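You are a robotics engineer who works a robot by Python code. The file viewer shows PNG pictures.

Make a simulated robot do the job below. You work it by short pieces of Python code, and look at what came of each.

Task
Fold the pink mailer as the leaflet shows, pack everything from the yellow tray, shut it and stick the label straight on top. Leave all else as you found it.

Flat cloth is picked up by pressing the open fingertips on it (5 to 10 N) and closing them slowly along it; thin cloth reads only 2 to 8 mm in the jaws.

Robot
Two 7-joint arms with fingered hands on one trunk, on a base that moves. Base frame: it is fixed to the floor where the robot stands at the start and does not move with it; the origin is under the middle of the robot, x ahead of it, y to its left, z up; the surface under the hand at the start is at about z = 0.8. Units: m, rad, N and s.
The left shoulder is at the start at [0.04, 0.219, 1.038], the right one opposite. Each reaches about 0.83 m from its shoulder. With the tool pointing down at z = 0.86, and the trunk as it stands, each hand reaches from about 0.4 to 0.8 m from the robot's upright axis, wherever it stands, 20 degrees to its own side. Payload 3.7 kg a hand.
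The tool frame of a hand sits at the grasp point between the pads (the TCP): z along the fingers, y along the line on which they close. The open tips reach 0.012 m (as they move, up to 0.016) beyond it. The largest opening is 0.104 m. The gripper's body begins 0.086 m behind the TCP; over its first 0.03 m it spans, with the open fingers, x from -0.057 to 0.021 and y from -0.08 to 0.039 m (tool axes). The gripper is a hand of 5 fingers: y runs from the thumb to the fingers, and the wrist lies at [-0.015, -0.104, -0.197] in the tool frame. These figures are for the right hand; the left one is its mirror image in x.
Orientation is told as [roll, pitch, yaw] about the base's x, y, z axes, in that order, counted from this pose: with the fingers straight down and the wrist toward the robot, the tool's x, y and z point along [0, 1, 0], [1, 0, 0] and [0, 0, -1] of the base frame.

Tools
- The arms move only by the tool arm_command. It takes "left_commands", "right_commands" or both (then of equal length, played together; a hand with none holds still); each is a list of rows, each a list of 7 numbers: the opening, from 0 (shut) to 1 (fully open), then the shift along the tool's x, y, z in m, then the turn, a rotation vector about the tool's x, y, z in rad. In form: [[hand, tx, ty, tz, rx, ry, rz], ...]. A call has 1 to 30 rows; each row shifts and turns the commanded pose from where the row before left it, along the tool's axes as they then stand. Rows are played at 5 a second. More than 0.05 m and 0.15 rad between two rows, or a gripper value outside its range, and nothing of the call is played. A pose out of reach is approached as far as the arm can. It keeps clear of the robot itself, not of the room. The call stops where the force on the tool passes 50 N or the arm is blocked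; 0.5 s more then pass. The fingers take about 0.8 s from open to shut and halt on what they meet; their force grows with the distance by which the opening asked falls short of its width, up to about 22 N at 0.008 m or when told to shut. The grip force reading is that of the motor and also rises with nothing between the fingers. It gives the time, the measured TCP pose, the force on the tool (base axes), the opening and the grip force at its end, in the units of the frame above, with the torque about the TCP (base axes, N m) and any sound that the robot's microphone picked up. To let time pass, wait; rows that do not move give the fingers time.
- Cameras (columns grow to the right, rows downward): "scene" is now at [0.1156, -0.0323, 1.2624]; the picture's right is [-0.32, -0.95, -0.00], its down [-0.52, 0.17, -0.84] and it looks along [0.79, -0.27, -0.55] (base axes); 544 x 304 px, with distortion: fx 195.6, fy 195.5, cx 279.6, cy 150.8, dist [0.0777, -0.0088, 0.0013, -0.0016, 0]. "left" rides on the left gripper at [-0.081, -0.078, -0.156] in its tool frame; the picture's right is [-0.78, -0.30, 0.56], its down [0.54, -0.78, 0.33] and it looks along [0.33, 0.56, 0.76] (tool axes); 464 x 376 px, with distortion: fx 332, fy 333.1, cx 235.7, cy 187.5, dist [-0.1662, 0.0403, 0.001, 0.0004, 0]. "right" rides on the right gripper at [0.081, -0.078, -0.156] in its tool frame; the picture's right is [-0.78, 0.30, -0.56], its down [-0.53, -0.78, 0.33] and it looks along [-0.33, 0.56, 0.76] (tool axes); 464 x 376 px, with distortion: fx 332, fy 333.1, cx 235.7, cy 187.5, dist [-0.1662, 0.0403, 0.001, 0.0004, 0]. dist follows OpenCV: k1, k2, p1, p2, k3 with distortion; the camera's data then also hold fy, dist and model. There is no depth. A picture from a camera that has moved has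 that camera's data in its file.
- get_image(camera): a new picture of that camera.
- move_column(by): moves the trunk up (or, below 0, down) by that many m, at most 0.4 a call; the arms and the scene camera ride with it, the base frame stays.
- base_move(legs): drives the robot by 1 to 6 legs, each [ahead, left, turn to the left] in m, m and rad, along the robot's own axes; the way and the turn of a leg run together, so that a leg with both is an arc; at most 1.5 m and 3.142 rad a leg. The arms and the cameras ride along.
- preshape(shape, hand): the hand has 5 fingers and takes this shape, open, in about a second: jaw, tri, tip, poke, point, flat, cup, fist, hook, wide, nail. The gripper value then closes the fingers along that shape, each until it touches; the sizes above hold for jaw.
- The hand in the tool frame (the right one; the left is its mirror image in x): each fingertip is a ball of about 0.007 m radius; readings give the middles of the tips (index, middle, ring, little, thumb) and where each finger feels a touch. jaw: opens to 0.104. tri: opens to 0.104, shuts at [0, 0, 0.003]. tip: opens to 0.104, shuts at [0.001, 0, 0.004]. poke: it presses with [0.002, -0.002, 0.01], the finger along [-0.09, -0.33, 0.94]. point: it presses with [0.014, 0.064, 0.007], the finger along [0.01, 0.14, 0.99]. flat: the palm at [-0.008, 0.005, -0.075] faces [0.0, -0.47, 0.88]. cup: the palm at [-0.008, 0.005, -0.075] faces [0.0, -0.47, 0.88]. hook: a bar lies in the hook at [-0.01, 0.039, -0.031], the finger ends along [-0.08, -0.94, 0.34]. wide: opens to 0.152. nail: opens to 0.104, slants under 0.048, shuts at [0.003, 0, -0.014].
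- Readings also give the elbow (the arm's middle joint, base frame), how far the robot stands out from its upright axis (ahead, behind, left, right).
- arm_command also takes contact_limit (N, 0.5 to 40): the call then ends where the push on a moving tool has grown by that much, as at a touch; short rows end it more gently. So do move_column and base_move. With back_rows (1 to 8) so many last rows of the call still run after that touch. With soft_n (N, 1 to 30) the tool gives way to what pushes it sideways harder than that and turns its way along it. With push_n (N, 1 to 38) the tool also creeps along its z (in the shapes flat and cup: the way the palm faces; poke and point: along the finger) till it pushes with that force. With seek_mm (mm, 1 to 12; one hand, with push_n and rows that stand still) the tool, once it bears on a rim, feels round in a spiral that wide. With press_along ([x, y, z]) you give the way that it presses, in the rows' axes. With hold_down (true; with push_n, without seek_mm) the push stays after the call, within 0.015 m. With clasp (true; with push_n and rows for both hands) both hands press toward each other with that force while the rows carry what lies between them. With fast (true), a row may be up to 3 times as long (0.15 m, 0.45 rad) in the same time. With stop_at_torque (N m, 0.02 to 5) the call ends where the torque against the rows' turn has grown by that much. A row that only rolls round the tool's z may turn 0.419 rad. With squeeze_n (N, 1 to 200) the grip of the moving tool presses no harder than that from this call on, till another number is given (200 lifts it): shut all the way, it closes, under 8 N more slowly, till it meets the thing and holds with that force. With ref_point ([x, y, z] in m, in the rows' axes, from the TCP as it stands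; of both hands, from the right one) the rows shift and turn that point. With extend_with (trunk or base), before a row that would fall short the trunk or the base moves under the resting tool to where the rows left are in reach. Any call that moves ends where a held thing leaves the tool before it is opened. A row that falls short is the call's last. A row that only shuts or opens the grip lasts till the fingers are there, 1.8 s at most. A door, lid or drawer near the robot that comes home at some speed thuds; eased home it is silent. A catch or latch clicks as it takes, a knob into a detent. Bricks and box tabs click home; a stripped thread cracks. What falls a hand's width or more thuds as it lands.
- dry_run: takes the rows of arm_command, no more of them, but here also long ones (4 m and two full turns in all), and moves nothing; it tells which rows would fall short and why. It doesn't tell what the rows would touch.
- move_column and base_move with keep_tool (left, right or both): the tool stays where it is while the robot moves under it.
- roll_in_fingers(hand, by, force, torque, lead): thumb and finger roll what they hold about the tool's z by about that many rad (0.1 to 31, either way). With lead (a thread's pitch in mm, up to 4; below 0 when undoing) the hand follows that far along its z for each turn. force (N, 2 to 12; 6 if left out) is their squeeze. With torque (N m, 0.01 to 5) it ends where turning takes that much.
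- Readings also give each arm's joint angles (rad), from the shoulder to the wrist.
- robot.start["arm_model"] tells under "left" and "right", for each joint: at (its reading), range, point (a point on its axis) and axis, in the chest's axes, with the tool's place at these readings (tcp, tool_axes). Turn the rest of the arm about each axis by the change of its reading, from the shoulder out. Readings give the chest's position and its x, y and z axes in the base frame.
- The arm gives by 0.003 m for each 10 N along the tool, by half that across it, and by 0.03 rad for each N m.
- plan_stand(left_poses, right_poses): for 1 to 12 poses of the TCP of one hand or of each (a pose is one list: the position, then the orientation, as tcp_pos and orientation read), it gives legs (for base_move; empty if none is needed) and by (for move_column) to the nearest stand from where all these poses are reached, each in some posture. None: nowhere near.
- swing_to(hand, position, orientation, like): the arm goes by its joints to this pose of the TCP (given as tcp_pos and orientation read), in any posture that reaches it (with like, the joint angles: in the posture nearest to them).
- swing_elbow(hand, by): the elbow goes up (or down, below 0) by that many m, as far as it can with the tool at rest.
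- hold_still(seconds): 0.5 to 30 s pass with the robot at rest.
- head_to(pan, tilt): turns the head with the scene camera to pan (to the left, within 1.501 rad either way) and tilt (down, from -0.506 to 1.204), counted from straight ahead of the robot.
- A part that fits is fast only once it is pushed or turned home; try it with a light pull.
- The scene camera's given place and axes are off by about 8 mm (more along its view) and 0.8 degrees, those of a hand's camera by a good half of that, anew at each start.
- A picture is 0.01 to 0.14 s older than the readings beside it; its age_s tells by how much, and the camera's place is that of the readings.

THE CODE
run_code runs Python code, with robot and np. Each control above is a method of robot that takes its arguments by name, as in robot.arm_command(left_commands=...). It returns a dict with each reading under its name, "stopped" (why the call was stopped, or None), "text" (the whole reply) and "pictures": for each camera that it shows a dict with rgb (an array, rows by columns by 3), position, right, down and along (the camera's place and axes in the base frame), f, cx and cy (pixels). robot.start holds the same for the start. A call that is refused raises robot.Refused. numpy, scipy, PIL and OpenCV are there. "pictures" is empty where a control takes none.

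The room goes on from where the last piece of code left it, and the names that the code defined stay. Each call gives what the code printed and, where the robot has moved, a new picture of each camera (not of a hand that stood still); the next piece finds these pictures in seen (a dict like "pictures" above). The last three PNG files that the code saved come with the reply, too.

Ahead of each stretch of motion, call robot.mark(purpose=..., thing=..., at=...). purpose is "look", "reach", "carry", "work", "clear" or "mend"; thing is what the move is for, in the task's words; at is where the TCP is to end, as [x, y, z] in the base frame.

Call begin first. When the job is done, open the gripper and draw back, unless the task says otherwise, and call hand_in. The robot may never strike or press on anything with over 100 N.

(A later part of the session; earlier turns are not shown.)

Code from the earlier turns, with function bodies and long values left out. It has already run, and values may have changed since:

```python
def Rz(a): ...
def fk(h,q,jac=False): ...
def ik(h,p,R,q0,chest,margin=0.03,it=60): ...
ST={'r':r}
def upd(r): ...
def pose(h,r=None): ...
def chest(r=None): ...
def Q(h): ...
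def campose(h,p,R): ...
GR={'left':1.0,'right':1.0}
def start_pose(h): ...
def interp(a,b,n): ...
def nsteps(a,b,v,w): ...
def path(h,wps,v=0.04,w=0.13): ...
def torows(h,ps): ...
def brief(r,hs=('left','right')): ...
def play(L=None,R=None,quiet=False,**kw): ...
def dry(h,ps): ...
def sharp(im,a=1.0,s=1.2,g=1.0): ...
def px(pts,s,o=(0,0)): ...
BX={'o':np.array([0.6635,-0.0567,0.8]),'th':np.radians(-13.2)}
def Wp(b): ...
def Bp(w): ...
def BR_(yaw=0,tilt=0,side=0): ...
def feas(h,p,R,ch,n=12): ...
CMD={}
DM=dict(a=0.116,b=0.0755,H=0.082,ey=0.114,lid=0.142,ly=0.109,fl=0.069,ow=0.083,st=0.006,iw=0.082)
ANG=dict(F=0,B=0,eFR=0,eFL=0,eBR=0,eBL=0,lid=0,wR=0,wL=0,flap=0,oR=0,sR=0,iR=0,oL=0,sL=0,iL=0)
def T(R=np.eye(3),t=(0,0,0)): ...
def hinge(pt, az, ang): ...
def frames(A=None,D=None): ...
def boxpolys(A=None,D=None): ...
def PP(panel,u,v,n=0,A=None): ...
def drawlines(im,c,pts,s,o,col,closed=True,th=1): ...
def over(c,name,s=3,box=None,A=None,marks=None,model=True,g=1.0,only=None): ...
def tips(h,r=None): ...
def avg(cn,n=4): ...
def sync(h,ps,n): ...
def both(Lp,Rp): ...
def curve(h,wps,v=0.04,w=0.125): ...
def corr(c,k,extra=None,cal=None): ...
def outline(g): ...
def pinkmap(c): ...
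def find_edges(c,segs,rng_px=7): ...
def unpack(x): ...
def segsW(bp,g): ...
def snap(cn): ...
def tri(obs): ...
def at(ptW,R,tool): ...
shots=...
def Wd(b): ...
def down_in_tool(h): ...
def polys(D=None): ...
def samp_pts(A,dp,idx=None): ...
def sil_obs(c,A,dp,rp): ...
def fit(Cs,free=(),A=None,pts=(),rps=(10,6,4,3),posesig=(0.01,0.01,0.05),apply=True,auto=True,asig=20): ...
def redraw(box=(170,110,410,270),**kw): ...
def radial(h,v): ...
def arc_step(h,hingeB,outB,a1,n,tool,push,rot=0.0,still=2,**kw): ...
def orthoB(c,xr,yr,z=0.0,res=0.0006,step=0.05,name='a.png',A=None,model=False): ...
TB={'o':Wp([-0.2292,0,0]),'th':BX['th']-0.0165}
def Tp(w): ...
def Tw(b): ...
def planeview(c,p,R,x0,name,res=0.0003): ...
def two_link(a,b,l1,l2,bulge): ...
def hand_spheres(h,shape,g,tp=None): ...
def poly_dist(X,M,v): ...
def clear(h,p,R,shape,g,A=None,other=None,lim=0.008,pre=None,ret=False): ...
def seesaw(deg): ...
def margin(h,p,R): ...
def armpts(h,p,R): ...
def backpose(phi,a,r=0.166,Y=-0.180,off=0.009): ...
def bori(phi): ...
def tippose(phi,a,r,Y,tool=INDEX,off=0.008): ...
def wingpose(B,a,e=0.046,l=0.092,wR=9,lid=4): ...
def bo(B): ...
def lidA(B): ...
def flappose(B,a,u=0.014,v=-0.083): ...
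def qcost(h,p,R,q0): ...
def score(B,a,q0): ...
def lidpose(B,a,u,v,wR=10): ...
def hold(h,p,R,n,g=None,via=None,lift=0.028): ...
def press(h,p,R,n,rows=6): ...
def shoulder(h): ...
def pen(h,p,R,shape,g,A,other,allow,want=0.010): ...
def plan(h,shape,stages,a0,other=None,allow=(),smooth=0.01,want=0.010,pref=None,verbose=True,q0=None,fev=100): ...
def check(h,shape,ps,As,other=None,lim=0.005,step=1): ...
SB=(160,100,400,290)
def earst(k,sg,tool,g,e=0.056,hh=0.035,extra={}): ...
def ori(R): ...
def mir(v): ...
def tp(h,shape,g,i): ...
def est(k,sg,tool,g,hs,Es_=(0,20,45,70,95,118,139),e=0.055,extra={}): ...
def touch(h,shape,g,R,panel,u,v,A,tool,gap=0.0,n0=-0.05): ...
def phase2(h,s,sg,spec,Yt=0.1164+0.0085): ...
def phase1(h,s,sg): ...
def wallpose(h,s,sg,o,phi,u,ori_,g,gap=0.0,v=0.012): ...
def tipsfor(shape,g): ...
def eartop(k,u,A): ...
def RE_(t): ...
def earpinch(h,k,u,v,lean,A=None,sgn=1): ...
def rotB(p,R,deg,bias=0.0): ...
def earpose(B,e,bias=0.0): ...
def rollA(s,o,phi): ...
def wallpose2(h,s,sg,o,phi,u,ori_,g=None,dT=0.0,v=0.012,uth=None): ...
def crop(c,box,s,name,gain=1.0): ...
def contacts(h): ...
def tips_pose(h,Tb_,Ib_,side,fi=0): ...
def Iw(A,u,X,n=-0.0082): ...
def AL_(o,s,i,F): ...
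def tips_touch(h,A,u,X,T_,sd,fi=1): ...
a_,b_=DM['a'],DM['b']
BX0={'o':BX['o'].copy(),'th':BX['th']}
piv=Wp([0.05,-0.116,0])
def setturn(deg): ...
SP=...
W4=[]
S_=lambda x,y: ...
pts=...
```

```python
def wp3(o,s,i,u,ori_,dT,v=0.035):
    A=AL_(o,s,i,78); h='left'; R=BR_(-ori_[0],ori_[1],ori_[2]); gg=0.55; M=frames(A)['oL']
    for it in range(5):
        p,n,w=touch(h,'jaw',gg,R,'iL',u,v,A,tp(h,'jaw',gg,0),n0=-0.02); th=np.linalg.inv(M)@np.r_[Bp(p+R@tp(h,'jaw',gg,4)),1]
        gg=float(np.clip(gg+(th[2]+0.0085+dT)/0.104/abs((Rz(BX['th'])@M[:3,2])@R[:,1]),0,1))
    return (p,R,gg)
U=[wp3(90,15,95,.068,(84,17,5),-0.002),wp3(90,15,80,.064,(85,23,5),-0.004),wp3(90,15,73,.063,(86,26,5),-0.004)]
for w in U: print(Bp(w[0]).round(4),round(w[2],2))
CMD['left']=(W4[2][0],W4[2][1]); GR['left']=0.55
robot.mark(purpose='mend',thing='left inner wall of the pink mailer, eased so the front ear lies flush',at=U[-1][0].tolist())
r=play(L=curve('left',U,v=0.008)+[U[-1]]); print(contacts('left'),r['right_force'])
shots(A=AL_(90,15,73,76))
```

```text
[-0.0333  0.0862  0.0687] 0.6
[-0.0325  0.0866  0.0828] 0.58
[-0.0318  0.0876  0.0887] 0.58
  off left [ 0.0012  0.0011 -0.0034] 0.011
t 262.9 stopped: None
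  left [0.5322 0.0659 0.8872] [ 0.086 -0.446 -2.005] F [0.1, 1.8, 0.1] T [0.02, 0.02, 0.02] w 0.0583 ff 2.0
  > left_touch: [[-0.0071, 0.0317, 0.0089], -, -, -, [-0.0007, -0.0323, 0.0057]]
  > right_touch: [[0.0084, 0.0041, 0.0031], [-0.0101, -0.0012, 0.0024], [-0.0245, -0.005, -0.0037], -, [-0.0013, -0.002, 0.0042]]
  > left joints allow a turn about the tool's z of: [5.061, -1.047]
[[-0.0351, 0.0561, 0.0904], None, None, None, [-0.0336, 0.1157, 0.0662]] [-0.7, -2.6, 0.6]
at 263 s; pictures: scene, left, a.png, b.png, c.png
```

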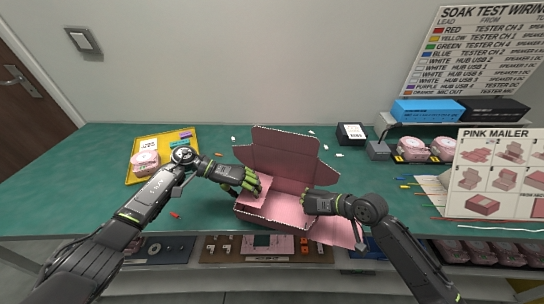

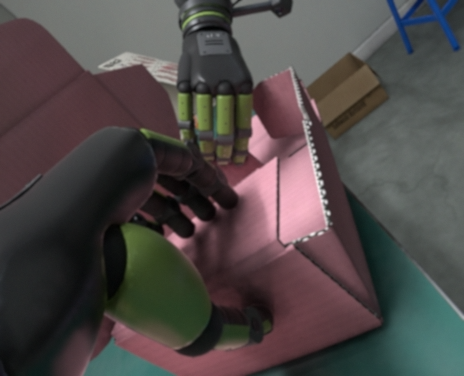

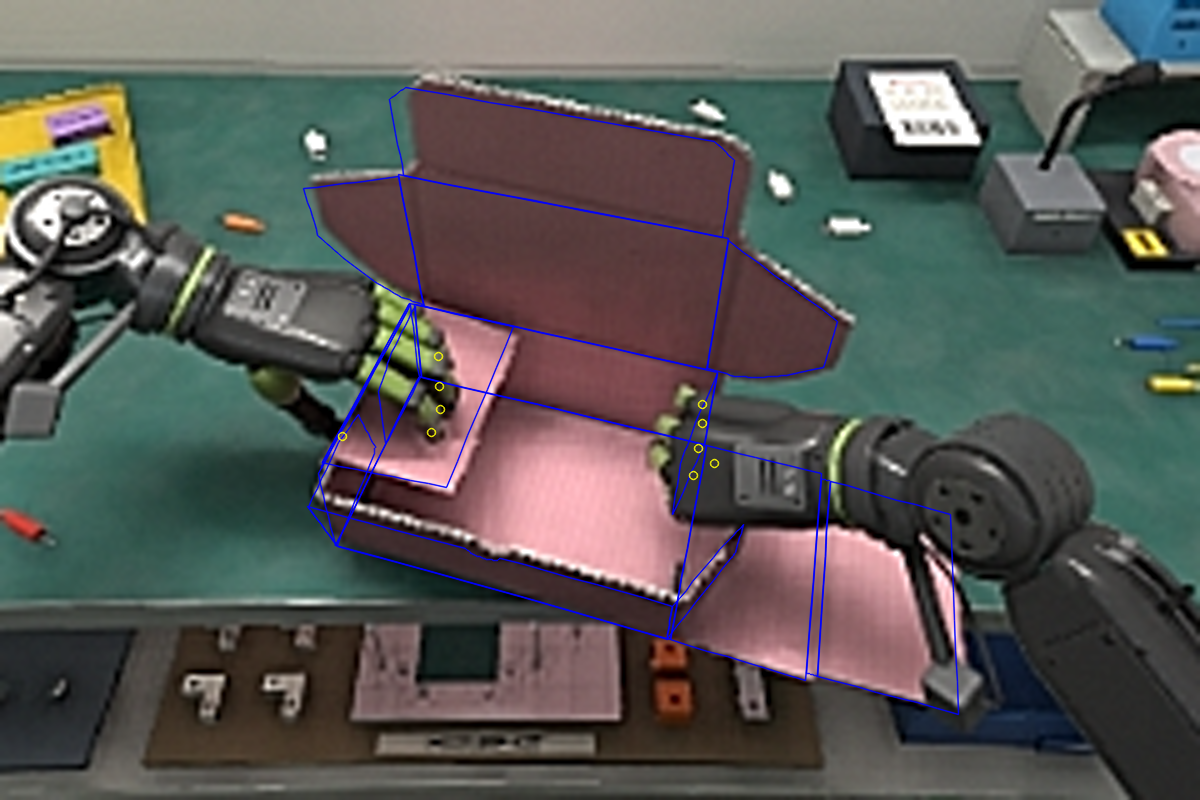

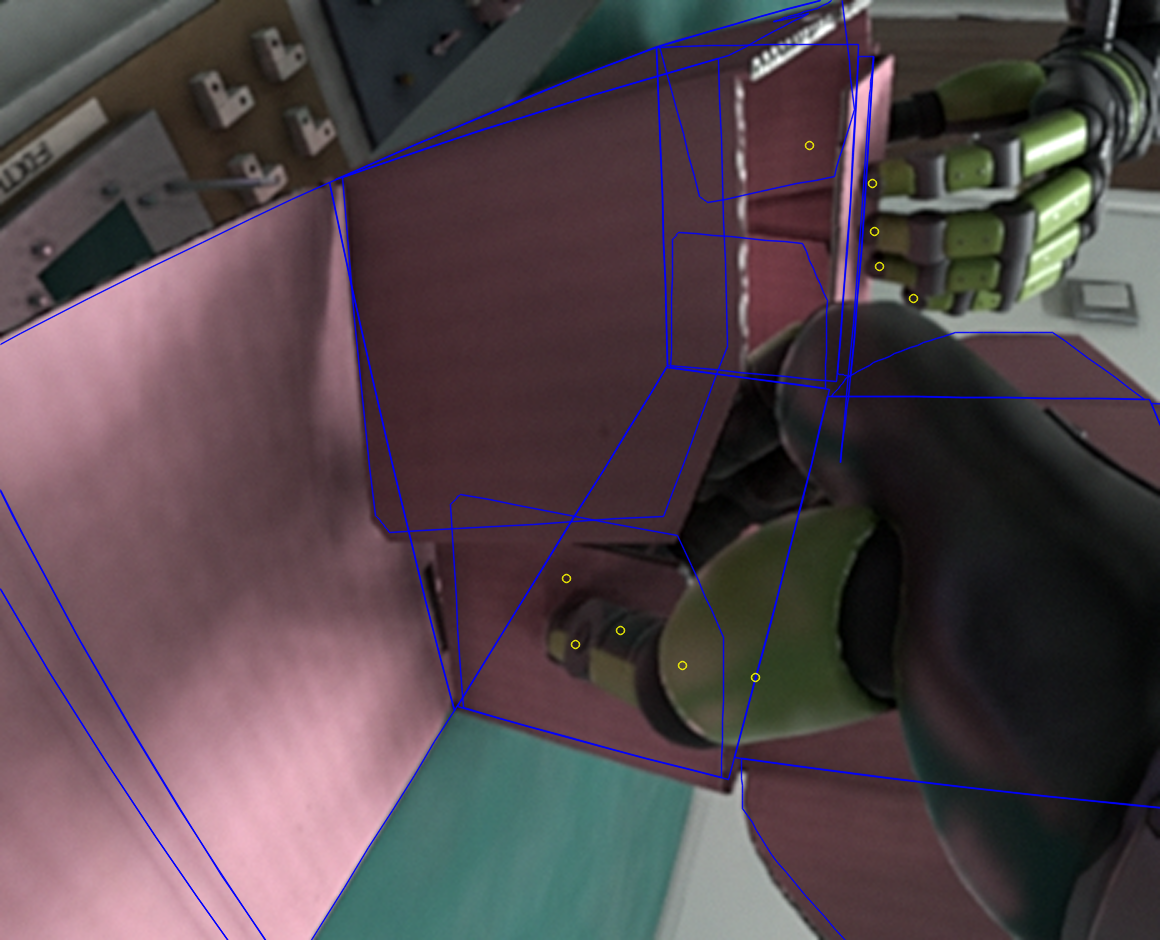

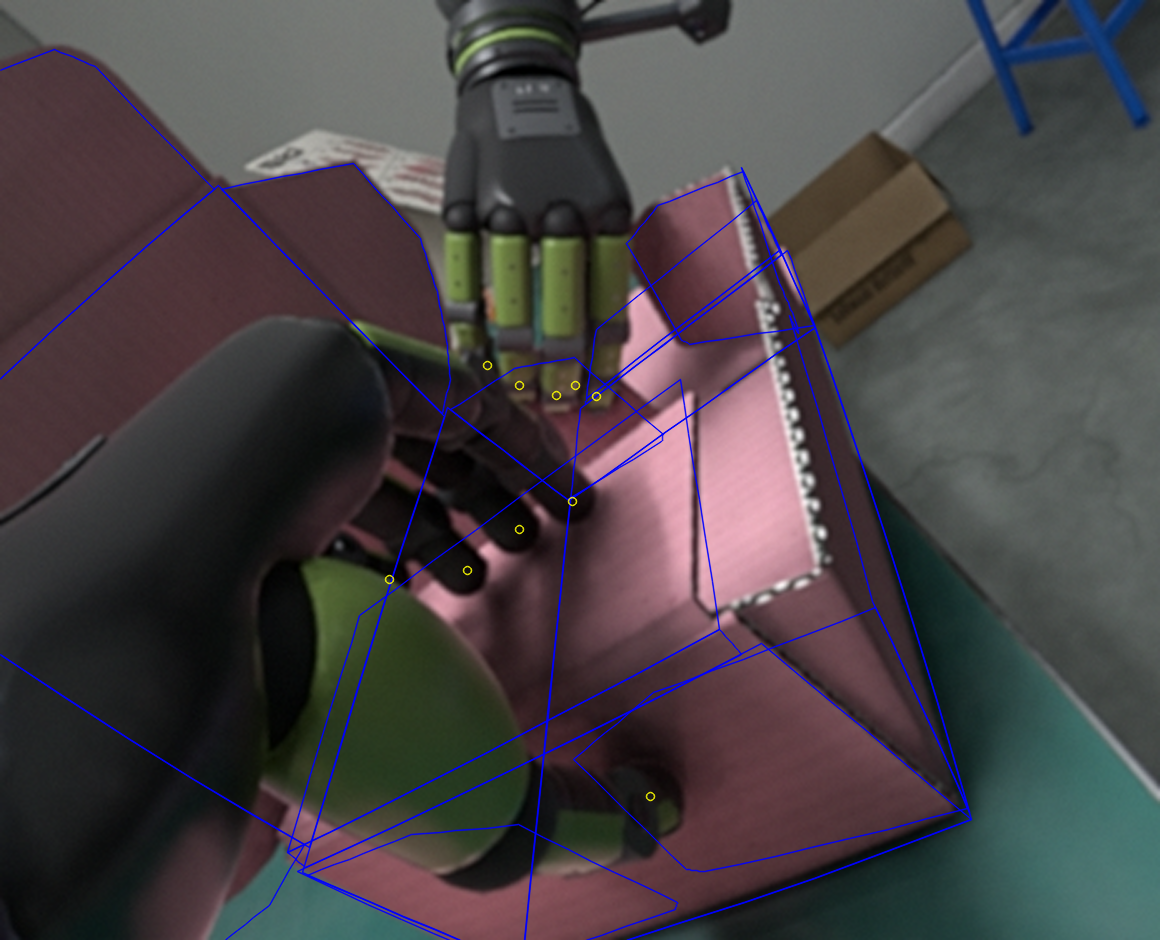

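```python
import inspect
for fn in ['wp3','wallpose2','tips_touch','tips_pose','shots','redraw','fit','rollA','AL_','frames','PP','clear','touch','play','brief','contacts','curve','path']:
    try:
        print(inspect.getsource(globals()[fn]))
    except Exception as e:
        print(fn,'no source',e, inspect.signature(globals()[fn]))
print(ANG); print(BX); print(DM)
print(U[-1] if 'U' in globals() else None)
```

```text
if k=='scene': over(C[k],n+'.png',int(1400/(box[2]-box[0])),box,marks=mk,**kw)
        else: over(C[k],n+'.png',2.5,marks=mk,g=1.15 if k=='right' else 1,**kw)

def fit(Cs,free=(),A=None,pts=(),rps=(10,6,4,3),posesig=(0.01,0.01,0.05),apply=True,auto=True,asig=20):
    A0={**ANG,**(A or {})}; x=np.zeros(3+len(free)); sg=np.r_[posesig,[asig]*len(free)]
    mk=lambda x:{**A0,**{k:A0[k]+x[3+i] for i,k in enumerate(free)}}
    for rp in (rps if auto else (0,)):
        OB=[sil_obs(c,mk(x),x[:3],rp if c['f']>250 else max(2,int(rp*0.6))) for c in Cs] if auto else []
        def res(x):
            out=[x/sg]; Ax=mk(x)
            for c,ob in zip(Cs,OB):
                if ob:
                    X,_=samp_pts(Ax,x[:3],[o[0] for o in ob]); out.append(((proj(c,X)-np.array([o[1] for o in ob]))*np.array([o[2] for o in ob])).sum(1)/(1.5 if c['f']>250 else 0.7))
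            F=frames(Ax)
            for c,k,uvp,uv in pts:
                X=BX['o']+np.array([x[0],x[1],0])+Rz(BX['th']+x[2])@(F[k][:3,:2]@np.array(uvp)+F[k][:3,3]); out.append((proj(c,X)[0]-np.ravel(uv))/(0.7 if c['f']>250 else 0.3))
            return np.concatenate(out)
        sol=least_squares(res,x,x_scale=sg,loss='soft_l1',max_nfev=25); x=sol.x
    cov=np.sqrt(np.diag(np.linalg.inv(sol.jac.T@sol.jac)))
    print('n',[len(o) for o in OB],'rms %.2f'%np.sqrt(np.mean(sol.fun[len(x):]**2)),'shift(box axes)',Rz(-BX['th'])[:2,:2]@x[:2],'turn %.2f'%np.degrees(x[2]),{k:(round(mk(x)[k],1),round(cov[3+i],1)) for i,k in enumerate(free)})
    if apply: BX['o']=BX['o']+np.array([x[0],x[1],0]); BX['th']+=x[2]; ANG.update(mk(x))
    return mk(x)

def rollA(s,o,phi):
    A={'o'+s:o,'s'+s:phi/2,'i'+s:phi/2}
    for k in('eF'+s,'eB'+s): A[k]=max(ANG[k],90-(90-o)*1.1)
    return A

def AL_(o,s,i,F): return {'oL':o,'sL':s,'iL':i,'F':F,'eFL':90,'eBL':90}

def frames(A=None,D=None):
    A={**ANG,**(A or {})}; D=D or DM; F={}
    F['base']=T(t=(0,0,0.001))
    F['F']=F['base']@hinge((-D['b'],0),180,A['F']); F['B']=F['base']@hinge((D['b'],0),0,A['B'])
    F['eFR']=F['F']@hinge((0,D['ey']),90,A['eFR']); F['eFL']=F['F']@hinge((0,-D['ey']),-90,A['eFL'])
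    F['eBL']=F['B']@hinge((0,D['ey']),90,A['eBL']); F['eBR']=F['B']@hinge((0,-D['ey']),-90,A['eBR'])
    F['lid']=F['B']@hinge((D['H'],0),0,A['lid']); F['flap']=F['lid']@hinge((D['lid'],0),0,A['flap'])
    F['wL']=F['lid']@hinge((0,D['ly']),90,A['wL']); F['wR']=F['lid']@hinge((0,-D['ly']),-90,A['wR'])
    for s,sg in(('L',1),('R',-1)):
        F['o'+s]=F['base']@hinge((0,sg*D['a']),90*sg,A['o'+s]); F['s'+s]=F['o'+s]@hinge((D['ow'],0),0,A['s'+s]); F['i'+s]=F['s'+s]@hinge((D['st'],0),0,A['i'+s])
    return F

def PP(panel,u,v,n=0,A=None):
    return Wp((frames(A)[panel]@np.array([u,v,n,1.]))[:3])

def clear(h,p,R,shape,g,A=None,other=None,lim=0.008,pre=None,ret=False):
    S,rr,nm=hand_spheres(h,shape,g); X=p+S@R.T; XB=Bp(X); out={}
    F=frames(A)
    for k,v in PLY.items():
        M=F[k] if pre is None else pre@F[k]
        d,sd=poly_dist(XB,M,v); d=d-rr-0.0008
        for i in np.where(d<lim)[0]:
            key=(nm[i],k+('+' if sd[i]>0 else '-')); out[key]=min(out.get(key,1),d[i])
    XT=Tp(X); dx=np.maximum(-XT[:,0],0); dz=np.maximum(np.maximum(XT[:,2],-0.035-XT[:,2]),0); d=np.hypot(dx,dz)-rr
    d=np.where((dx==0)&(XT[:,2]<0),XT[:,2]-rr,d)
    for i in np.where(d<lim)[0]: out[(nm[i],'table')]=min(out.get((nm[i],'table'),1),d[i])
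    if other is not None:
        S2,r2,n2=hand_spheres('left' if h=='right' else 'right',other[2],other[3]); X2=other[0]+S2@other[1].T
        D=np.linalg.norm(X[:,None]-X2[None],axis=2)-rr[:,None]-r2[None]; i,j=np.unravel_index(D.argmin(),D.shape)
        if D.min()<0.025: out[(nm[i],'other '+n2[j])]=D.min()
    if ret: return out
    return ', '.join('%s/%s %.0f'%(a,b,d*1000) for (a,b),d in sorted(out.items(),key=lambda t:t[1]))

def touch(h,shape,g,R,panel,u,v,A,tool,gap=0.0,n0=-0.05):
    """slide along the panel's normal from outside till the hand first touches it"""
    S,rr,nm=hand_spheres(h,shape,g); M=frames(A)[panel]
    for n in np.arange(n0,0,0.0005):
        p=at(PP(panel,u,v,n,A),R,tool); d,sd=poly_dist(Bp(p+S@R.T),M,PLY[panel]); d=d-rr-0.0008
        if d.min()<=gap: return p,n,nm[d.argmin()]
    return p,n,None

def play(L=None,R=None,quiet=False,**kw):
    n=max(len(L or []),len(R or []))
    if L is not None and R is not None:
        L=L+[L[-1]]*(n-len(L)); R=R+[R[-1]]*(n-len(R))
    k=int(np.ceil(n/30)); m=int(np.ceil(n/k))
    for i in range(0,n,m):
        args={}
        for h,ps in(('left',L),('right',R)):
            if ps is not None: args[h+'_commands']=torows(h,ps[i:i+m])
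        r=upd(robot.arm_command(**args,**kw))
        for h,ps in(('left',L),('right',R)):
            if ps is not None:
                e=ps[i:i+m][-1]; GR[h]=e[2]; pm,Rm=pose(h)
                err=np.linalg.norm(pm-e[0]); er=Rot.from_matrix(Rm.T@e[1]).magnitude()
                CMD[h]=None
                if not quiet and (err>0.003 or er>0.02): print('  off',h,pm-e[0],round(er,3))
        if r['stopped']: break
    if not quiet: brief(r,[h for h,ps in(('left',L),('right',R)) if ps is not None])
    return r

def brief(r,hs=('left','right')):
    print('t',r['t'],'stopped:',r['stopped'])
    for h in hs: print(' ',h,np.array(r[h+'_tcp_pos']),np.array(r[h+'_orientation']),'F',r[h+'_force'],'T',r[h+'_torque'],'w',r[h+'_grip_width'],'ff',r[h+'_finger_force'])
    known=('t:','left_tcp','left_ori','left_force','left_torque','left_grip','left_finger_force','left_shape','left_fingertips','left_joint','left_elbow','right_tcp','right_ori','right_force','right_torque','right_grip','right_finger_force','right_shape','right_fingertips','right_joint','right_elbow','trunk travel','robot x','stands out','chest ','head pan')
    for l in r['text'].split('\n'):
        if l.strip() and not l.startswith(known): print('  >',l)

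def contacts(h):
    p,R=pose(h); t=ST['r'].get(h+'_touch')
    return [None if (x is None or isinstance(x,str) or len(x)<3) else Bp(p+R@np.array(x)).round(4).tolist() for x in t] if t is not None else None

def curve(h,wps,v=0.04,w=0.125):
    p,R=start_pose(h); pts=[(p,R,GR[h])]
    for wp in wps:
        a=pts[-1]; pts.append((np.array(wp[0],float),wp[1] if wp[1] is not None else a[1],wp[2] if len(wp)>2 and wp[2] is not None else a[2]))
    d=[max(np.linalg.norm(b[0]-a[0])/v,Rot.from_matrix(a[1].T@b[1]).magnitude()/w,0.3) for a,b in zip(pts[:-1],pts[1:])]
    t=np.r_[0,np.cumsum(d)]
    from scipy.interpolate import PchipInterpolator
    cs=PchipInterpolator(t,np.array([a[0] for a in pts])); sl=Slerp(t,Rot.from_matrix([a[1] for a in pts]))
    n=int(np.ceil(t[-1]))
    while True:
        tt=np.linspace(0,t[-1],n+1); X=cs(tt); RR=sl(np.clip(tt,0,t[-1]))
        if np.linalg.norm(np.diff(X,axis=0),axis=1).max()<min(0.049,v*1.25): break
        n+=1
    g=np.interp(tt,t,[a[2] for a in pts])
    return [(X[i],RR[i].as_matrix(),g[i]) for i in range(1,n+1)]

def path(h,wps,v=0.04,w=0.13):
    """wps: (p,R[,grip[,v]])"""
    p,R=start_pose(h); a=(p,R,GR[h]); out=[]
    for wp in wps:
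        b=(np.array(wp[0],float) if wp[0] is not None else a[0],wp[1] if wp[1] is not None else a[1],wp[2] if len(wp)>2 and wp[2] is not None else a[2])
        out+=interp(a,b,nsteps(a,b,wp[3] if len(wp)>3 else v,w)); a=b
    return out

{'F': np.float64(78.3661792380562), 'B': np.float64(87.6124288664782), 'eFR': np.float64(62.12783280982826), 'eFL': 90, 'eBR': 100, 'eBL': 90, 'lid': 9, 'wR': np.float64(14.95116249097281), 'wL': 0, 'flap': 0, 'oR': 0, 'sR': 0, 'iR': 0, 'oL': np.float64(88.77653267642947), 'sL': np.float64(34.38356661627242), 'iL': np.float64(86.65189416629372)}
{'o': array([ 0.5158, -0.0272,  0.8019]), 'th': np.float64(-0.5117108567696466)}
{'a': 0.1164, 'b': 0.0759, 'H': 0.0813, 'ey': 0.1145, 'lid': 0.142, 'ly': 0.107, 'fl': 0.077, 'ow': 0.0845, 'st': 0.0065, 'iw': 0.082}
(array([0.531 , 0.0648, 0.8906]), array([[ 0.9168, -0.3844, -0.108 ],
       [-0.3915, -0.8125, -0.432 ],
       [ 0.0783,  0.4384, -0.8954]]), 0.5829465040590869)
at 263 s; pictures: none, as the robot has not moved
```

```python
C={k:avg(k,4) for k in ('scene','left','right')}
crop(C['scene'],(160,100,400,290),5,'s.png',1.0) if True else None
crop(C['left'],(0,0,464,376),2.5,'l.png',1.0)
crop(C['right'],(0,0,464,376),2.5,'r.png',1.15)
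brief(ST['r'])
```

```text
Traceback (most recent call last):
  File "code123", line 4, in <module>
    crop(C['left'],(0,0,464,376),2.5,'l.png',1.0)
    ~~~~^^^^^^^^^^^^^^^^^^^^^^^^^^^^^^^^^^^^^^^^^
  File "code107", line 5, in crop
    Image.fromarray(im).resize(((box[2]-box[0])*s,(box[3]-box[1])*s),Image.BICUBIC).save(name)
    ~~~~~~~~~~~~~~~~~~~~~~~~~~^^^^^^^^^^^^^^^^^^^^^^^^^^^^^^^^^^^^^^^^^^^^^^^^^^^^^
TypeError: 'float' object cannot be interpreted as an integer
at 263 s; pictures: s.png
```

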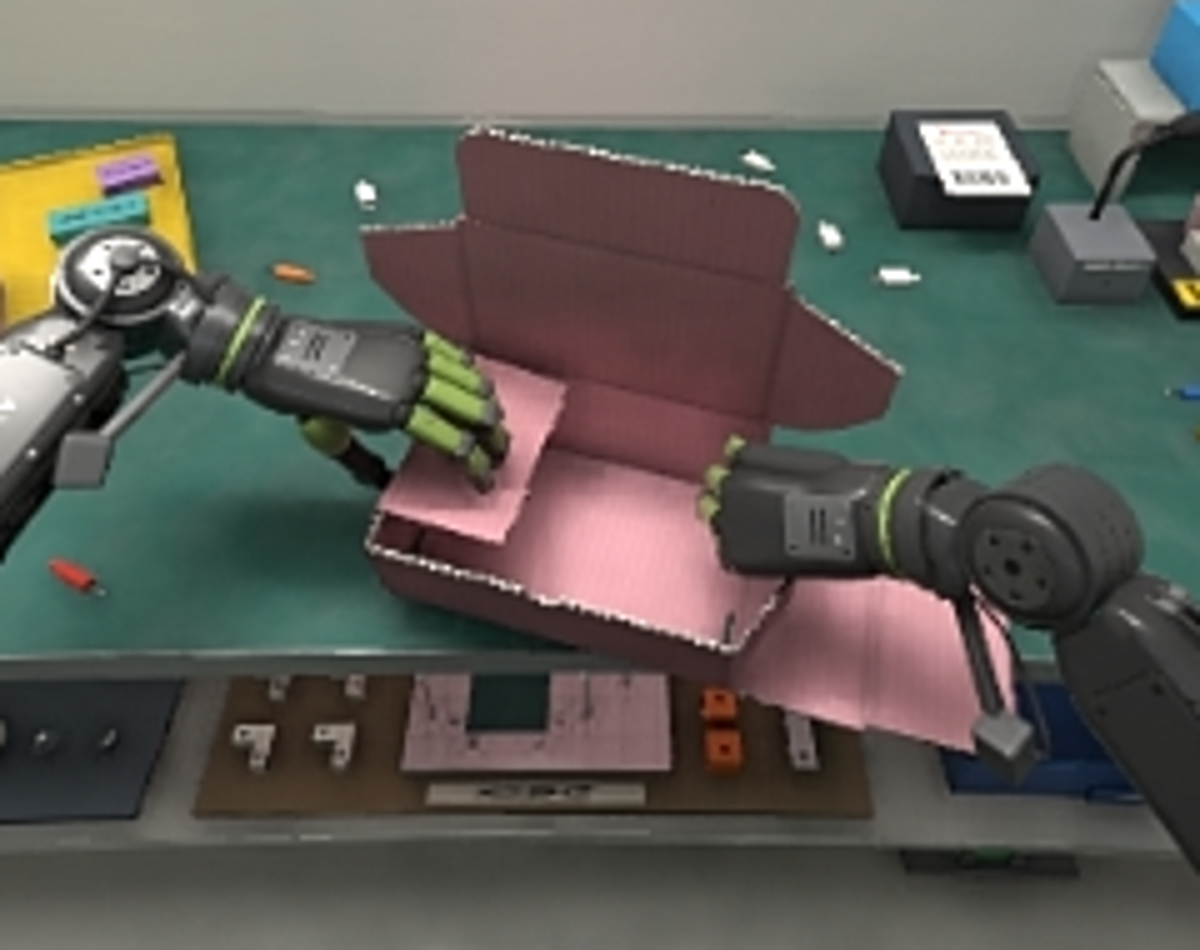

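```python
crop(C['left'],(0,0,464,376),3,'l.png',1.0)
crop(C['right'],(0,0,464,376),3,'r.png',1.15)
crop(C['scene'],(0,0,544,304),3,'s.png',1.0)
brief(ST['r'])
print(contacts('left'),contacts('right'))
print(Bp(tips('left')),Bp(tips('right')))
```

```text
t 262.9 stopped: None
  left [0.5322 0.0659 0.8872] [ 0.086 -0.446 -2.005] F [0.1, 1.8, 0.1] T [0.02, 0.02, 0.02] w 0.0583 ff 2.0
  right [ 0.4797 -0.142   0.8505] [-0.753 -0.001  1.395] F [-0.7, -2.6, 0.6] T [0.05, -0.1, -0.14] w 0.0002 ff 22.0
  > left_touch: [[-0.0071, 0.0317, 0.0089], -, -, -, [-0.0007, -0.0323, 0.0057]]
  > right_touch: [[0.0084, 0.0041, 0.0031], [-0.0101, -0.0012, 0.0024], [-0.0245, -0.005, -0.0037], -, [-0.0013, -0.002, 0.0042]]
  > left joints allow a turn about the tool's z of: [5.061, -1.047]
[[-0.0351, 0.0561, 0.0904], None, None, None, [-0.0336, 0.1157, 0.0662]] [[0.0196, -0.1153, 0.0406], [0.0336, -0.116, 0.0537], [0.0409, -0.1175, 0.068], None, [0.029, -0.1185, 0.0464]]
[[-0.0346  0.0558  0.0966]
 [-0.0174  0.0555  0.0987]
 [-0.0018  0.0622  0.1014]
 [ 0.0118  0.0675  0.1153]
 [-0.0338  0.122   0.0663]] [[ 0.0201 -0.1117  0.0405]
 [ 0.0336 -0.1118  0.0535]
 [ 0.0424 -0.1111  0.069 ]
 [ 0.0442 -0.1088  0.0869]
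 [ 0.0291 -0.1237  0.0464]]
at 263 s; pictures: l.png, r.png, s.png
```

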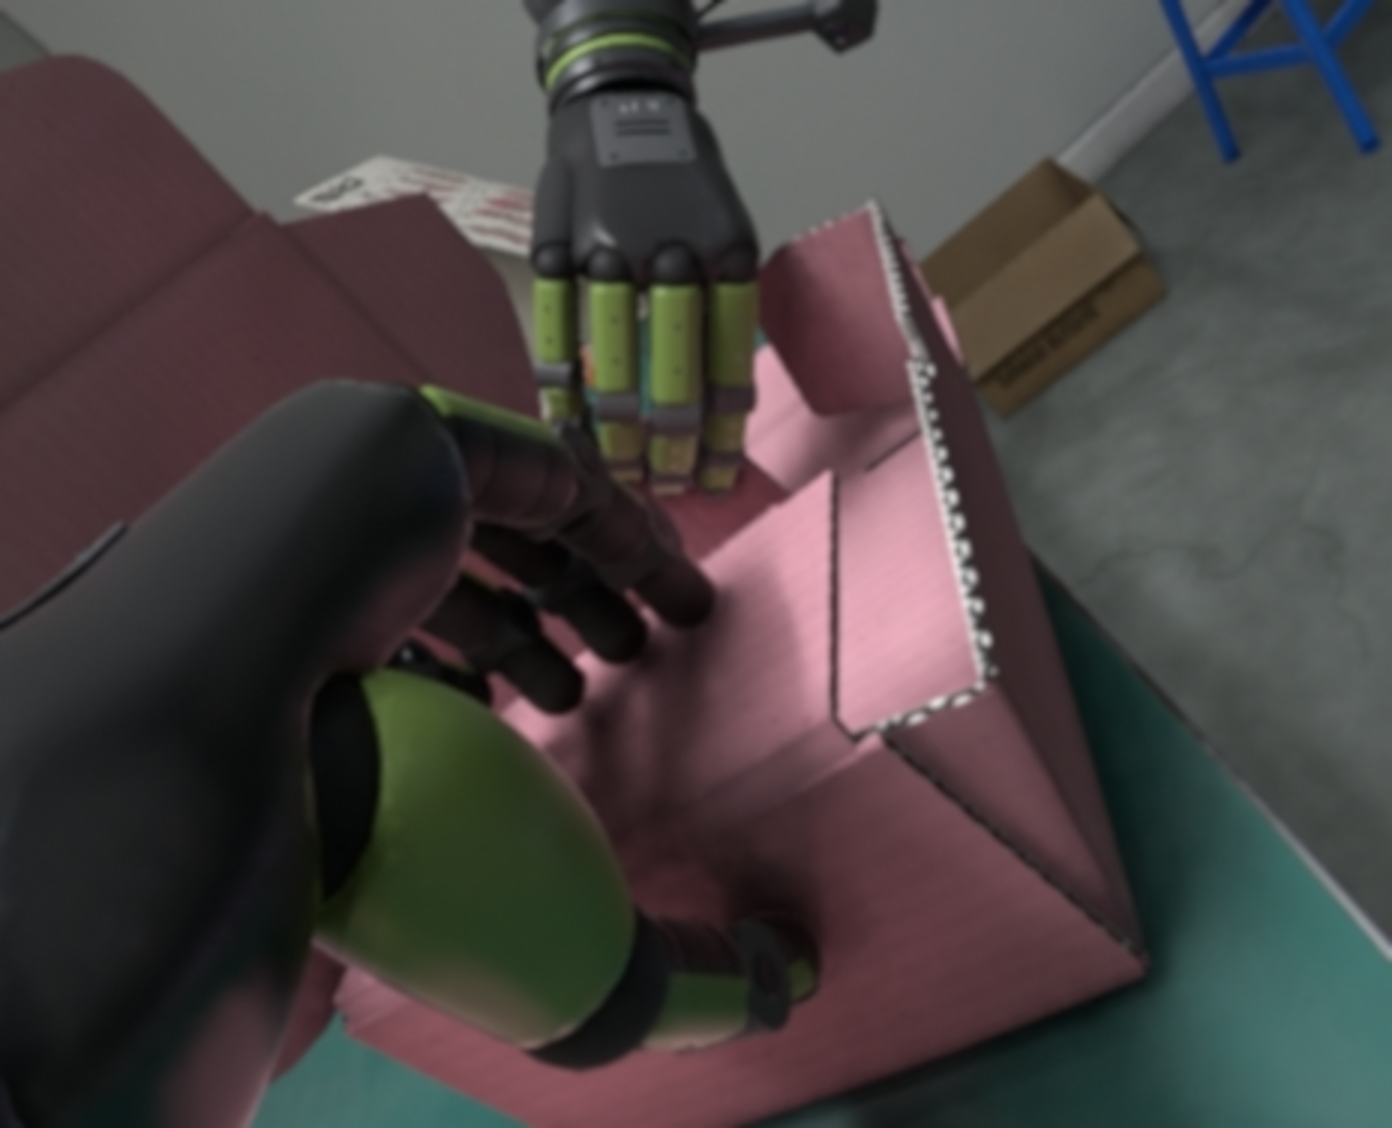

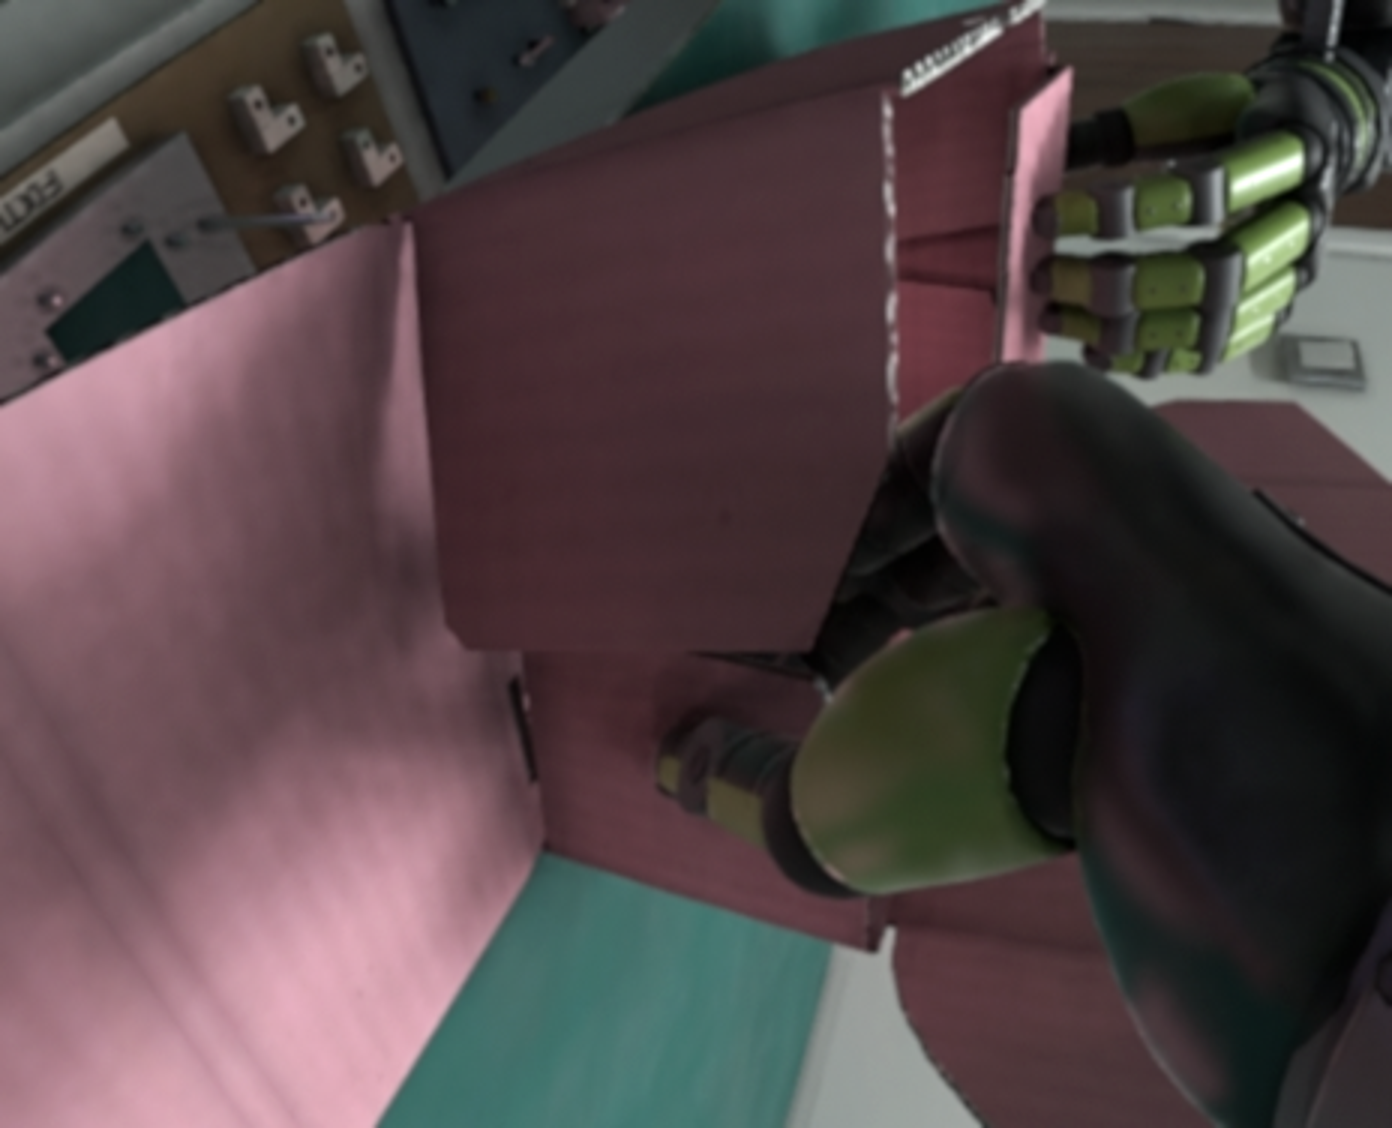

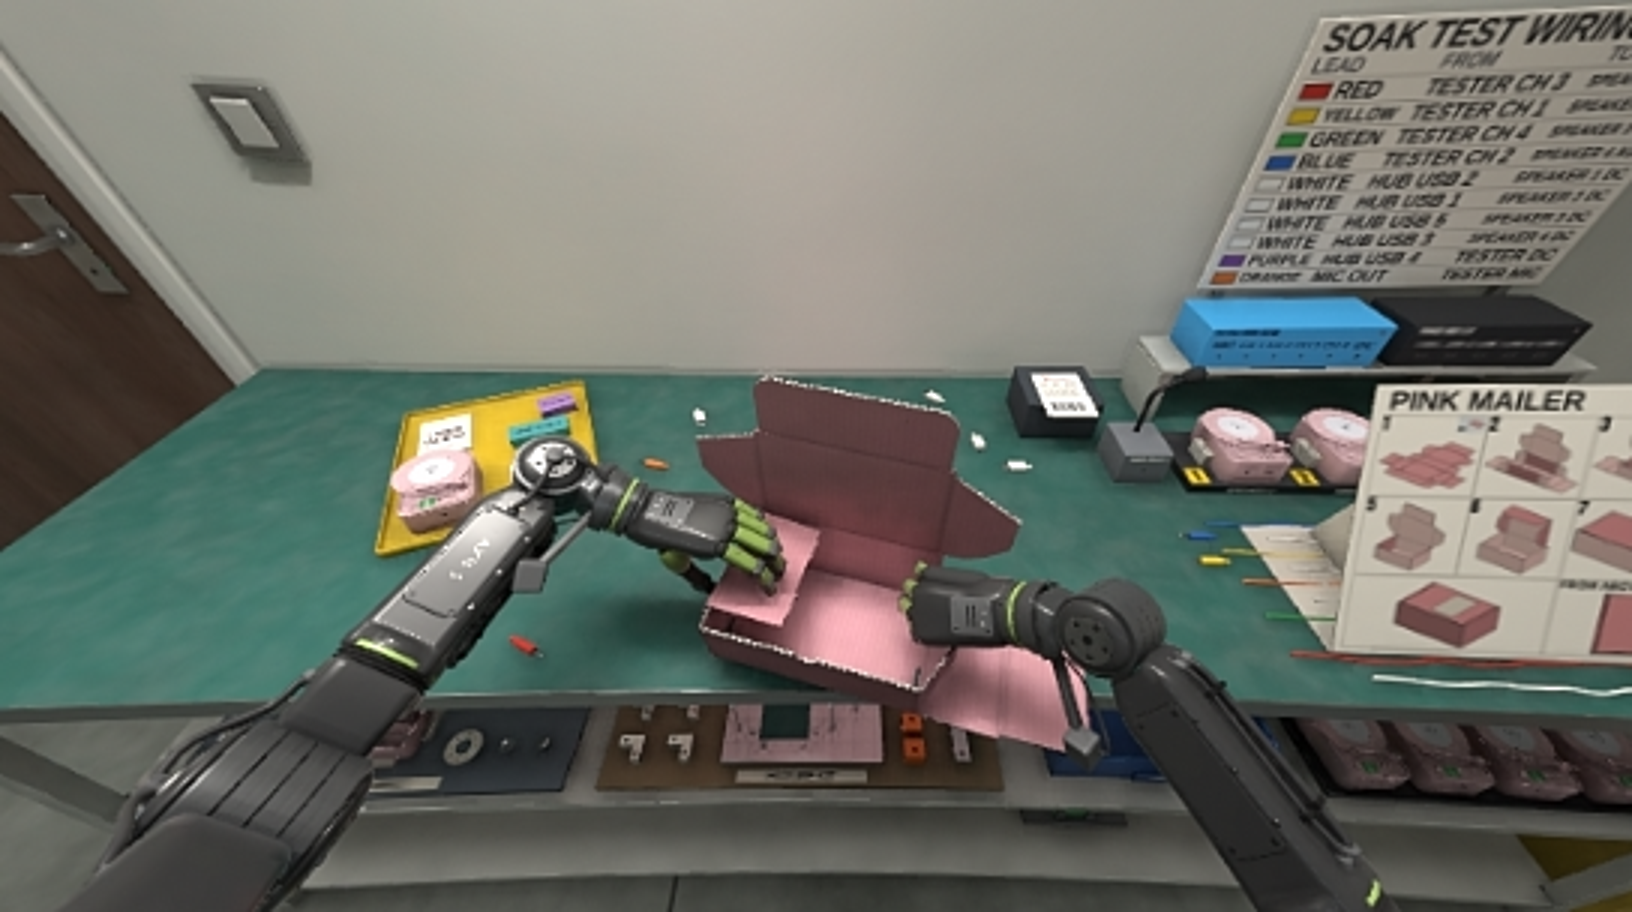

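```python
SEQ=[(90,15,95,.064,(85,18,5),-0.002),(90,25,100,.062,(85,13,5),-0.001),(90,35,105,.060,(86,9,5),-0.001),(90,45,110,.056,(88,5,5),-0.001),(90,55,115,.052,(90,2,5),-0.001)]
V=[]
for q in SEQ:
    w=wp3(*q); V.append(w); A=AL_(q[0],q[1],q[2],78)
    print(q[1]+q[2],Bp(w[0]).round(4),round(w[2],3),'idx',Bp(w[0]+w[1]@tp('left','jaw',w[2],0)).round(4),'th',Bp(w[0]+w[1]@tp('left','jaw',w[2],4)).round(4))
    print('    ',clear('left',w[0],w[1],'jaw',w[2],A=A,lim=0.005), margin('left',w[0],w[1]))
print(Bp(U[-1][0]),ori(U[-1][1]),GR,CMD)
```

```text
110 [-0.0325  0.0882  0.0695] 0.565 idx [-0.035   0.052   0.0769] th [-0.0353  0.1229  0.0556]
     thumb3/oL- -2, middle3/iL- -0, index3/iL- -0, thumb3/eFL- 0, thumb2/oL- 4, ring3/iL- 4 0.79
125 [-0.0322  0.0916  0.0589] 0.497 idx [-0.035   0.0583  0.0624] th [-0.0348  0.1239  0.0489]
     thumb3/oL- -1, middle3/iL- -0, index3/iL- 0, thumb3/eFL- 1, thumb2/oL- 3, ring3/iL- 4 0.80
140 [-0.0313  0.0961  0.0497] 0.395 idx [-0.035  0.068  0.05 ] th [-0.033   0.1239  0.0427]
     thumb3/oL- -1, middle3/iL- -0, index3/iL- 0, thumb3/eFL- 1, thumb2/oL- 3, ring3/iL- 3, thumb2/eFL- 4 0.79
155 [-0.0301  0.1023  0.0449] 0.268 idx [-0.035   0.0809  0.0427] th [-0.0306  0.1239  0.0405]
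     thumb3/oL- -1, middle3/iL- -0, index3/iL- 0, thumb3/eFL- 1, thumb2/oL- 2, ring3/iL- 2, thumb2/eFL- 4 0.76
170 [-0.0293  0.115   0.0426] 0.137 idx [-0.035   0.1008  0.0391] th [-0.0291  0.1301  0.0396]
     index3/iL- -6, middle3/iL- -6, ring3/iL- -5, little3/iL- -2, middle2/iL- 3, index2/iL- 5 0.72
[-0.0318  0.0876  0.0887] [-86.  26.   5.] {'left': 0.5829465040590869, 'right': 0.0} {'left': None, 'right': None}
at 263 s; pictures: none, as the robot has not moved
```

```python
robot.mark(purpose='work',thing='left inner wall of the pink mailer',at=V[2][0].tolist())
CMD['left']=(U[-1][0],U[-1][1])
ps=curve('left',V[:3],v=0.005)
r=play(L=ps,contact_limit=9)
print(contacts('left'),Bp(tips('left')).round(4), r['right_force'],r['right_torque'])
shots(A=AL_(90,35,100,78))
```

```text
off left [-0.002  -0.0065  0.0137] 0.083
t 265.2 stopped: stopped in row 8 (left hand): the force on the tool changed by as much as was asked; the commanded pose now lies on the row's line, as far along as the tool got
  left [0.5336 0.0655 0.8653] [ 0.091 -0.239 -1.998] F [-0.2, 1.8, 1.6] T [-0.01, 0.03, 0.04] w 0.0483 ff 5.3
  > left_touch: [[-0.0055, 0.0257, 0.0073], [0.0075, 0.029, 0.0112], [0.0273, 0.0226, 0.0052], -, [0.0, -0.028, 0.0037]]
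  > right_touch: [[0.0067, 0.0026, 0.0033], [-0.0085, -0.0014, 0.0025], [-0.0261, -0.0041, -0.0029], -, [-0.001, -0.0015, 0.0046]]
  > left joints allow a turn about the tool's z of: [6.109, -1.396]
  > stopped in row 8 (left hand): the force on the tool changed by as much as was asked; the commanded pose now lies on the row's line, as far along as the tool got
[[-0.0324, 0.0624, 0.0619], [-0.0188, 0.0596, 0.0601], [-0.0004, 0.0693, 0.0661], None, [-0.0318, 0.1157, 0.0532]] [[-0.0329  0.0594  0.0662]
 [-0.0157  0.0595  0.0688]
 [-0.0004  0.068   0.0716]
 [ 0.0127  0.07    0.0863]
 [-0.0321  0.1216  0.0527]] [-0.2, -1.1, 0.4] [-0.04, 0.01, -0.07]
at 265 s; pictures: scene, left, a.png, b.png, c.png
```

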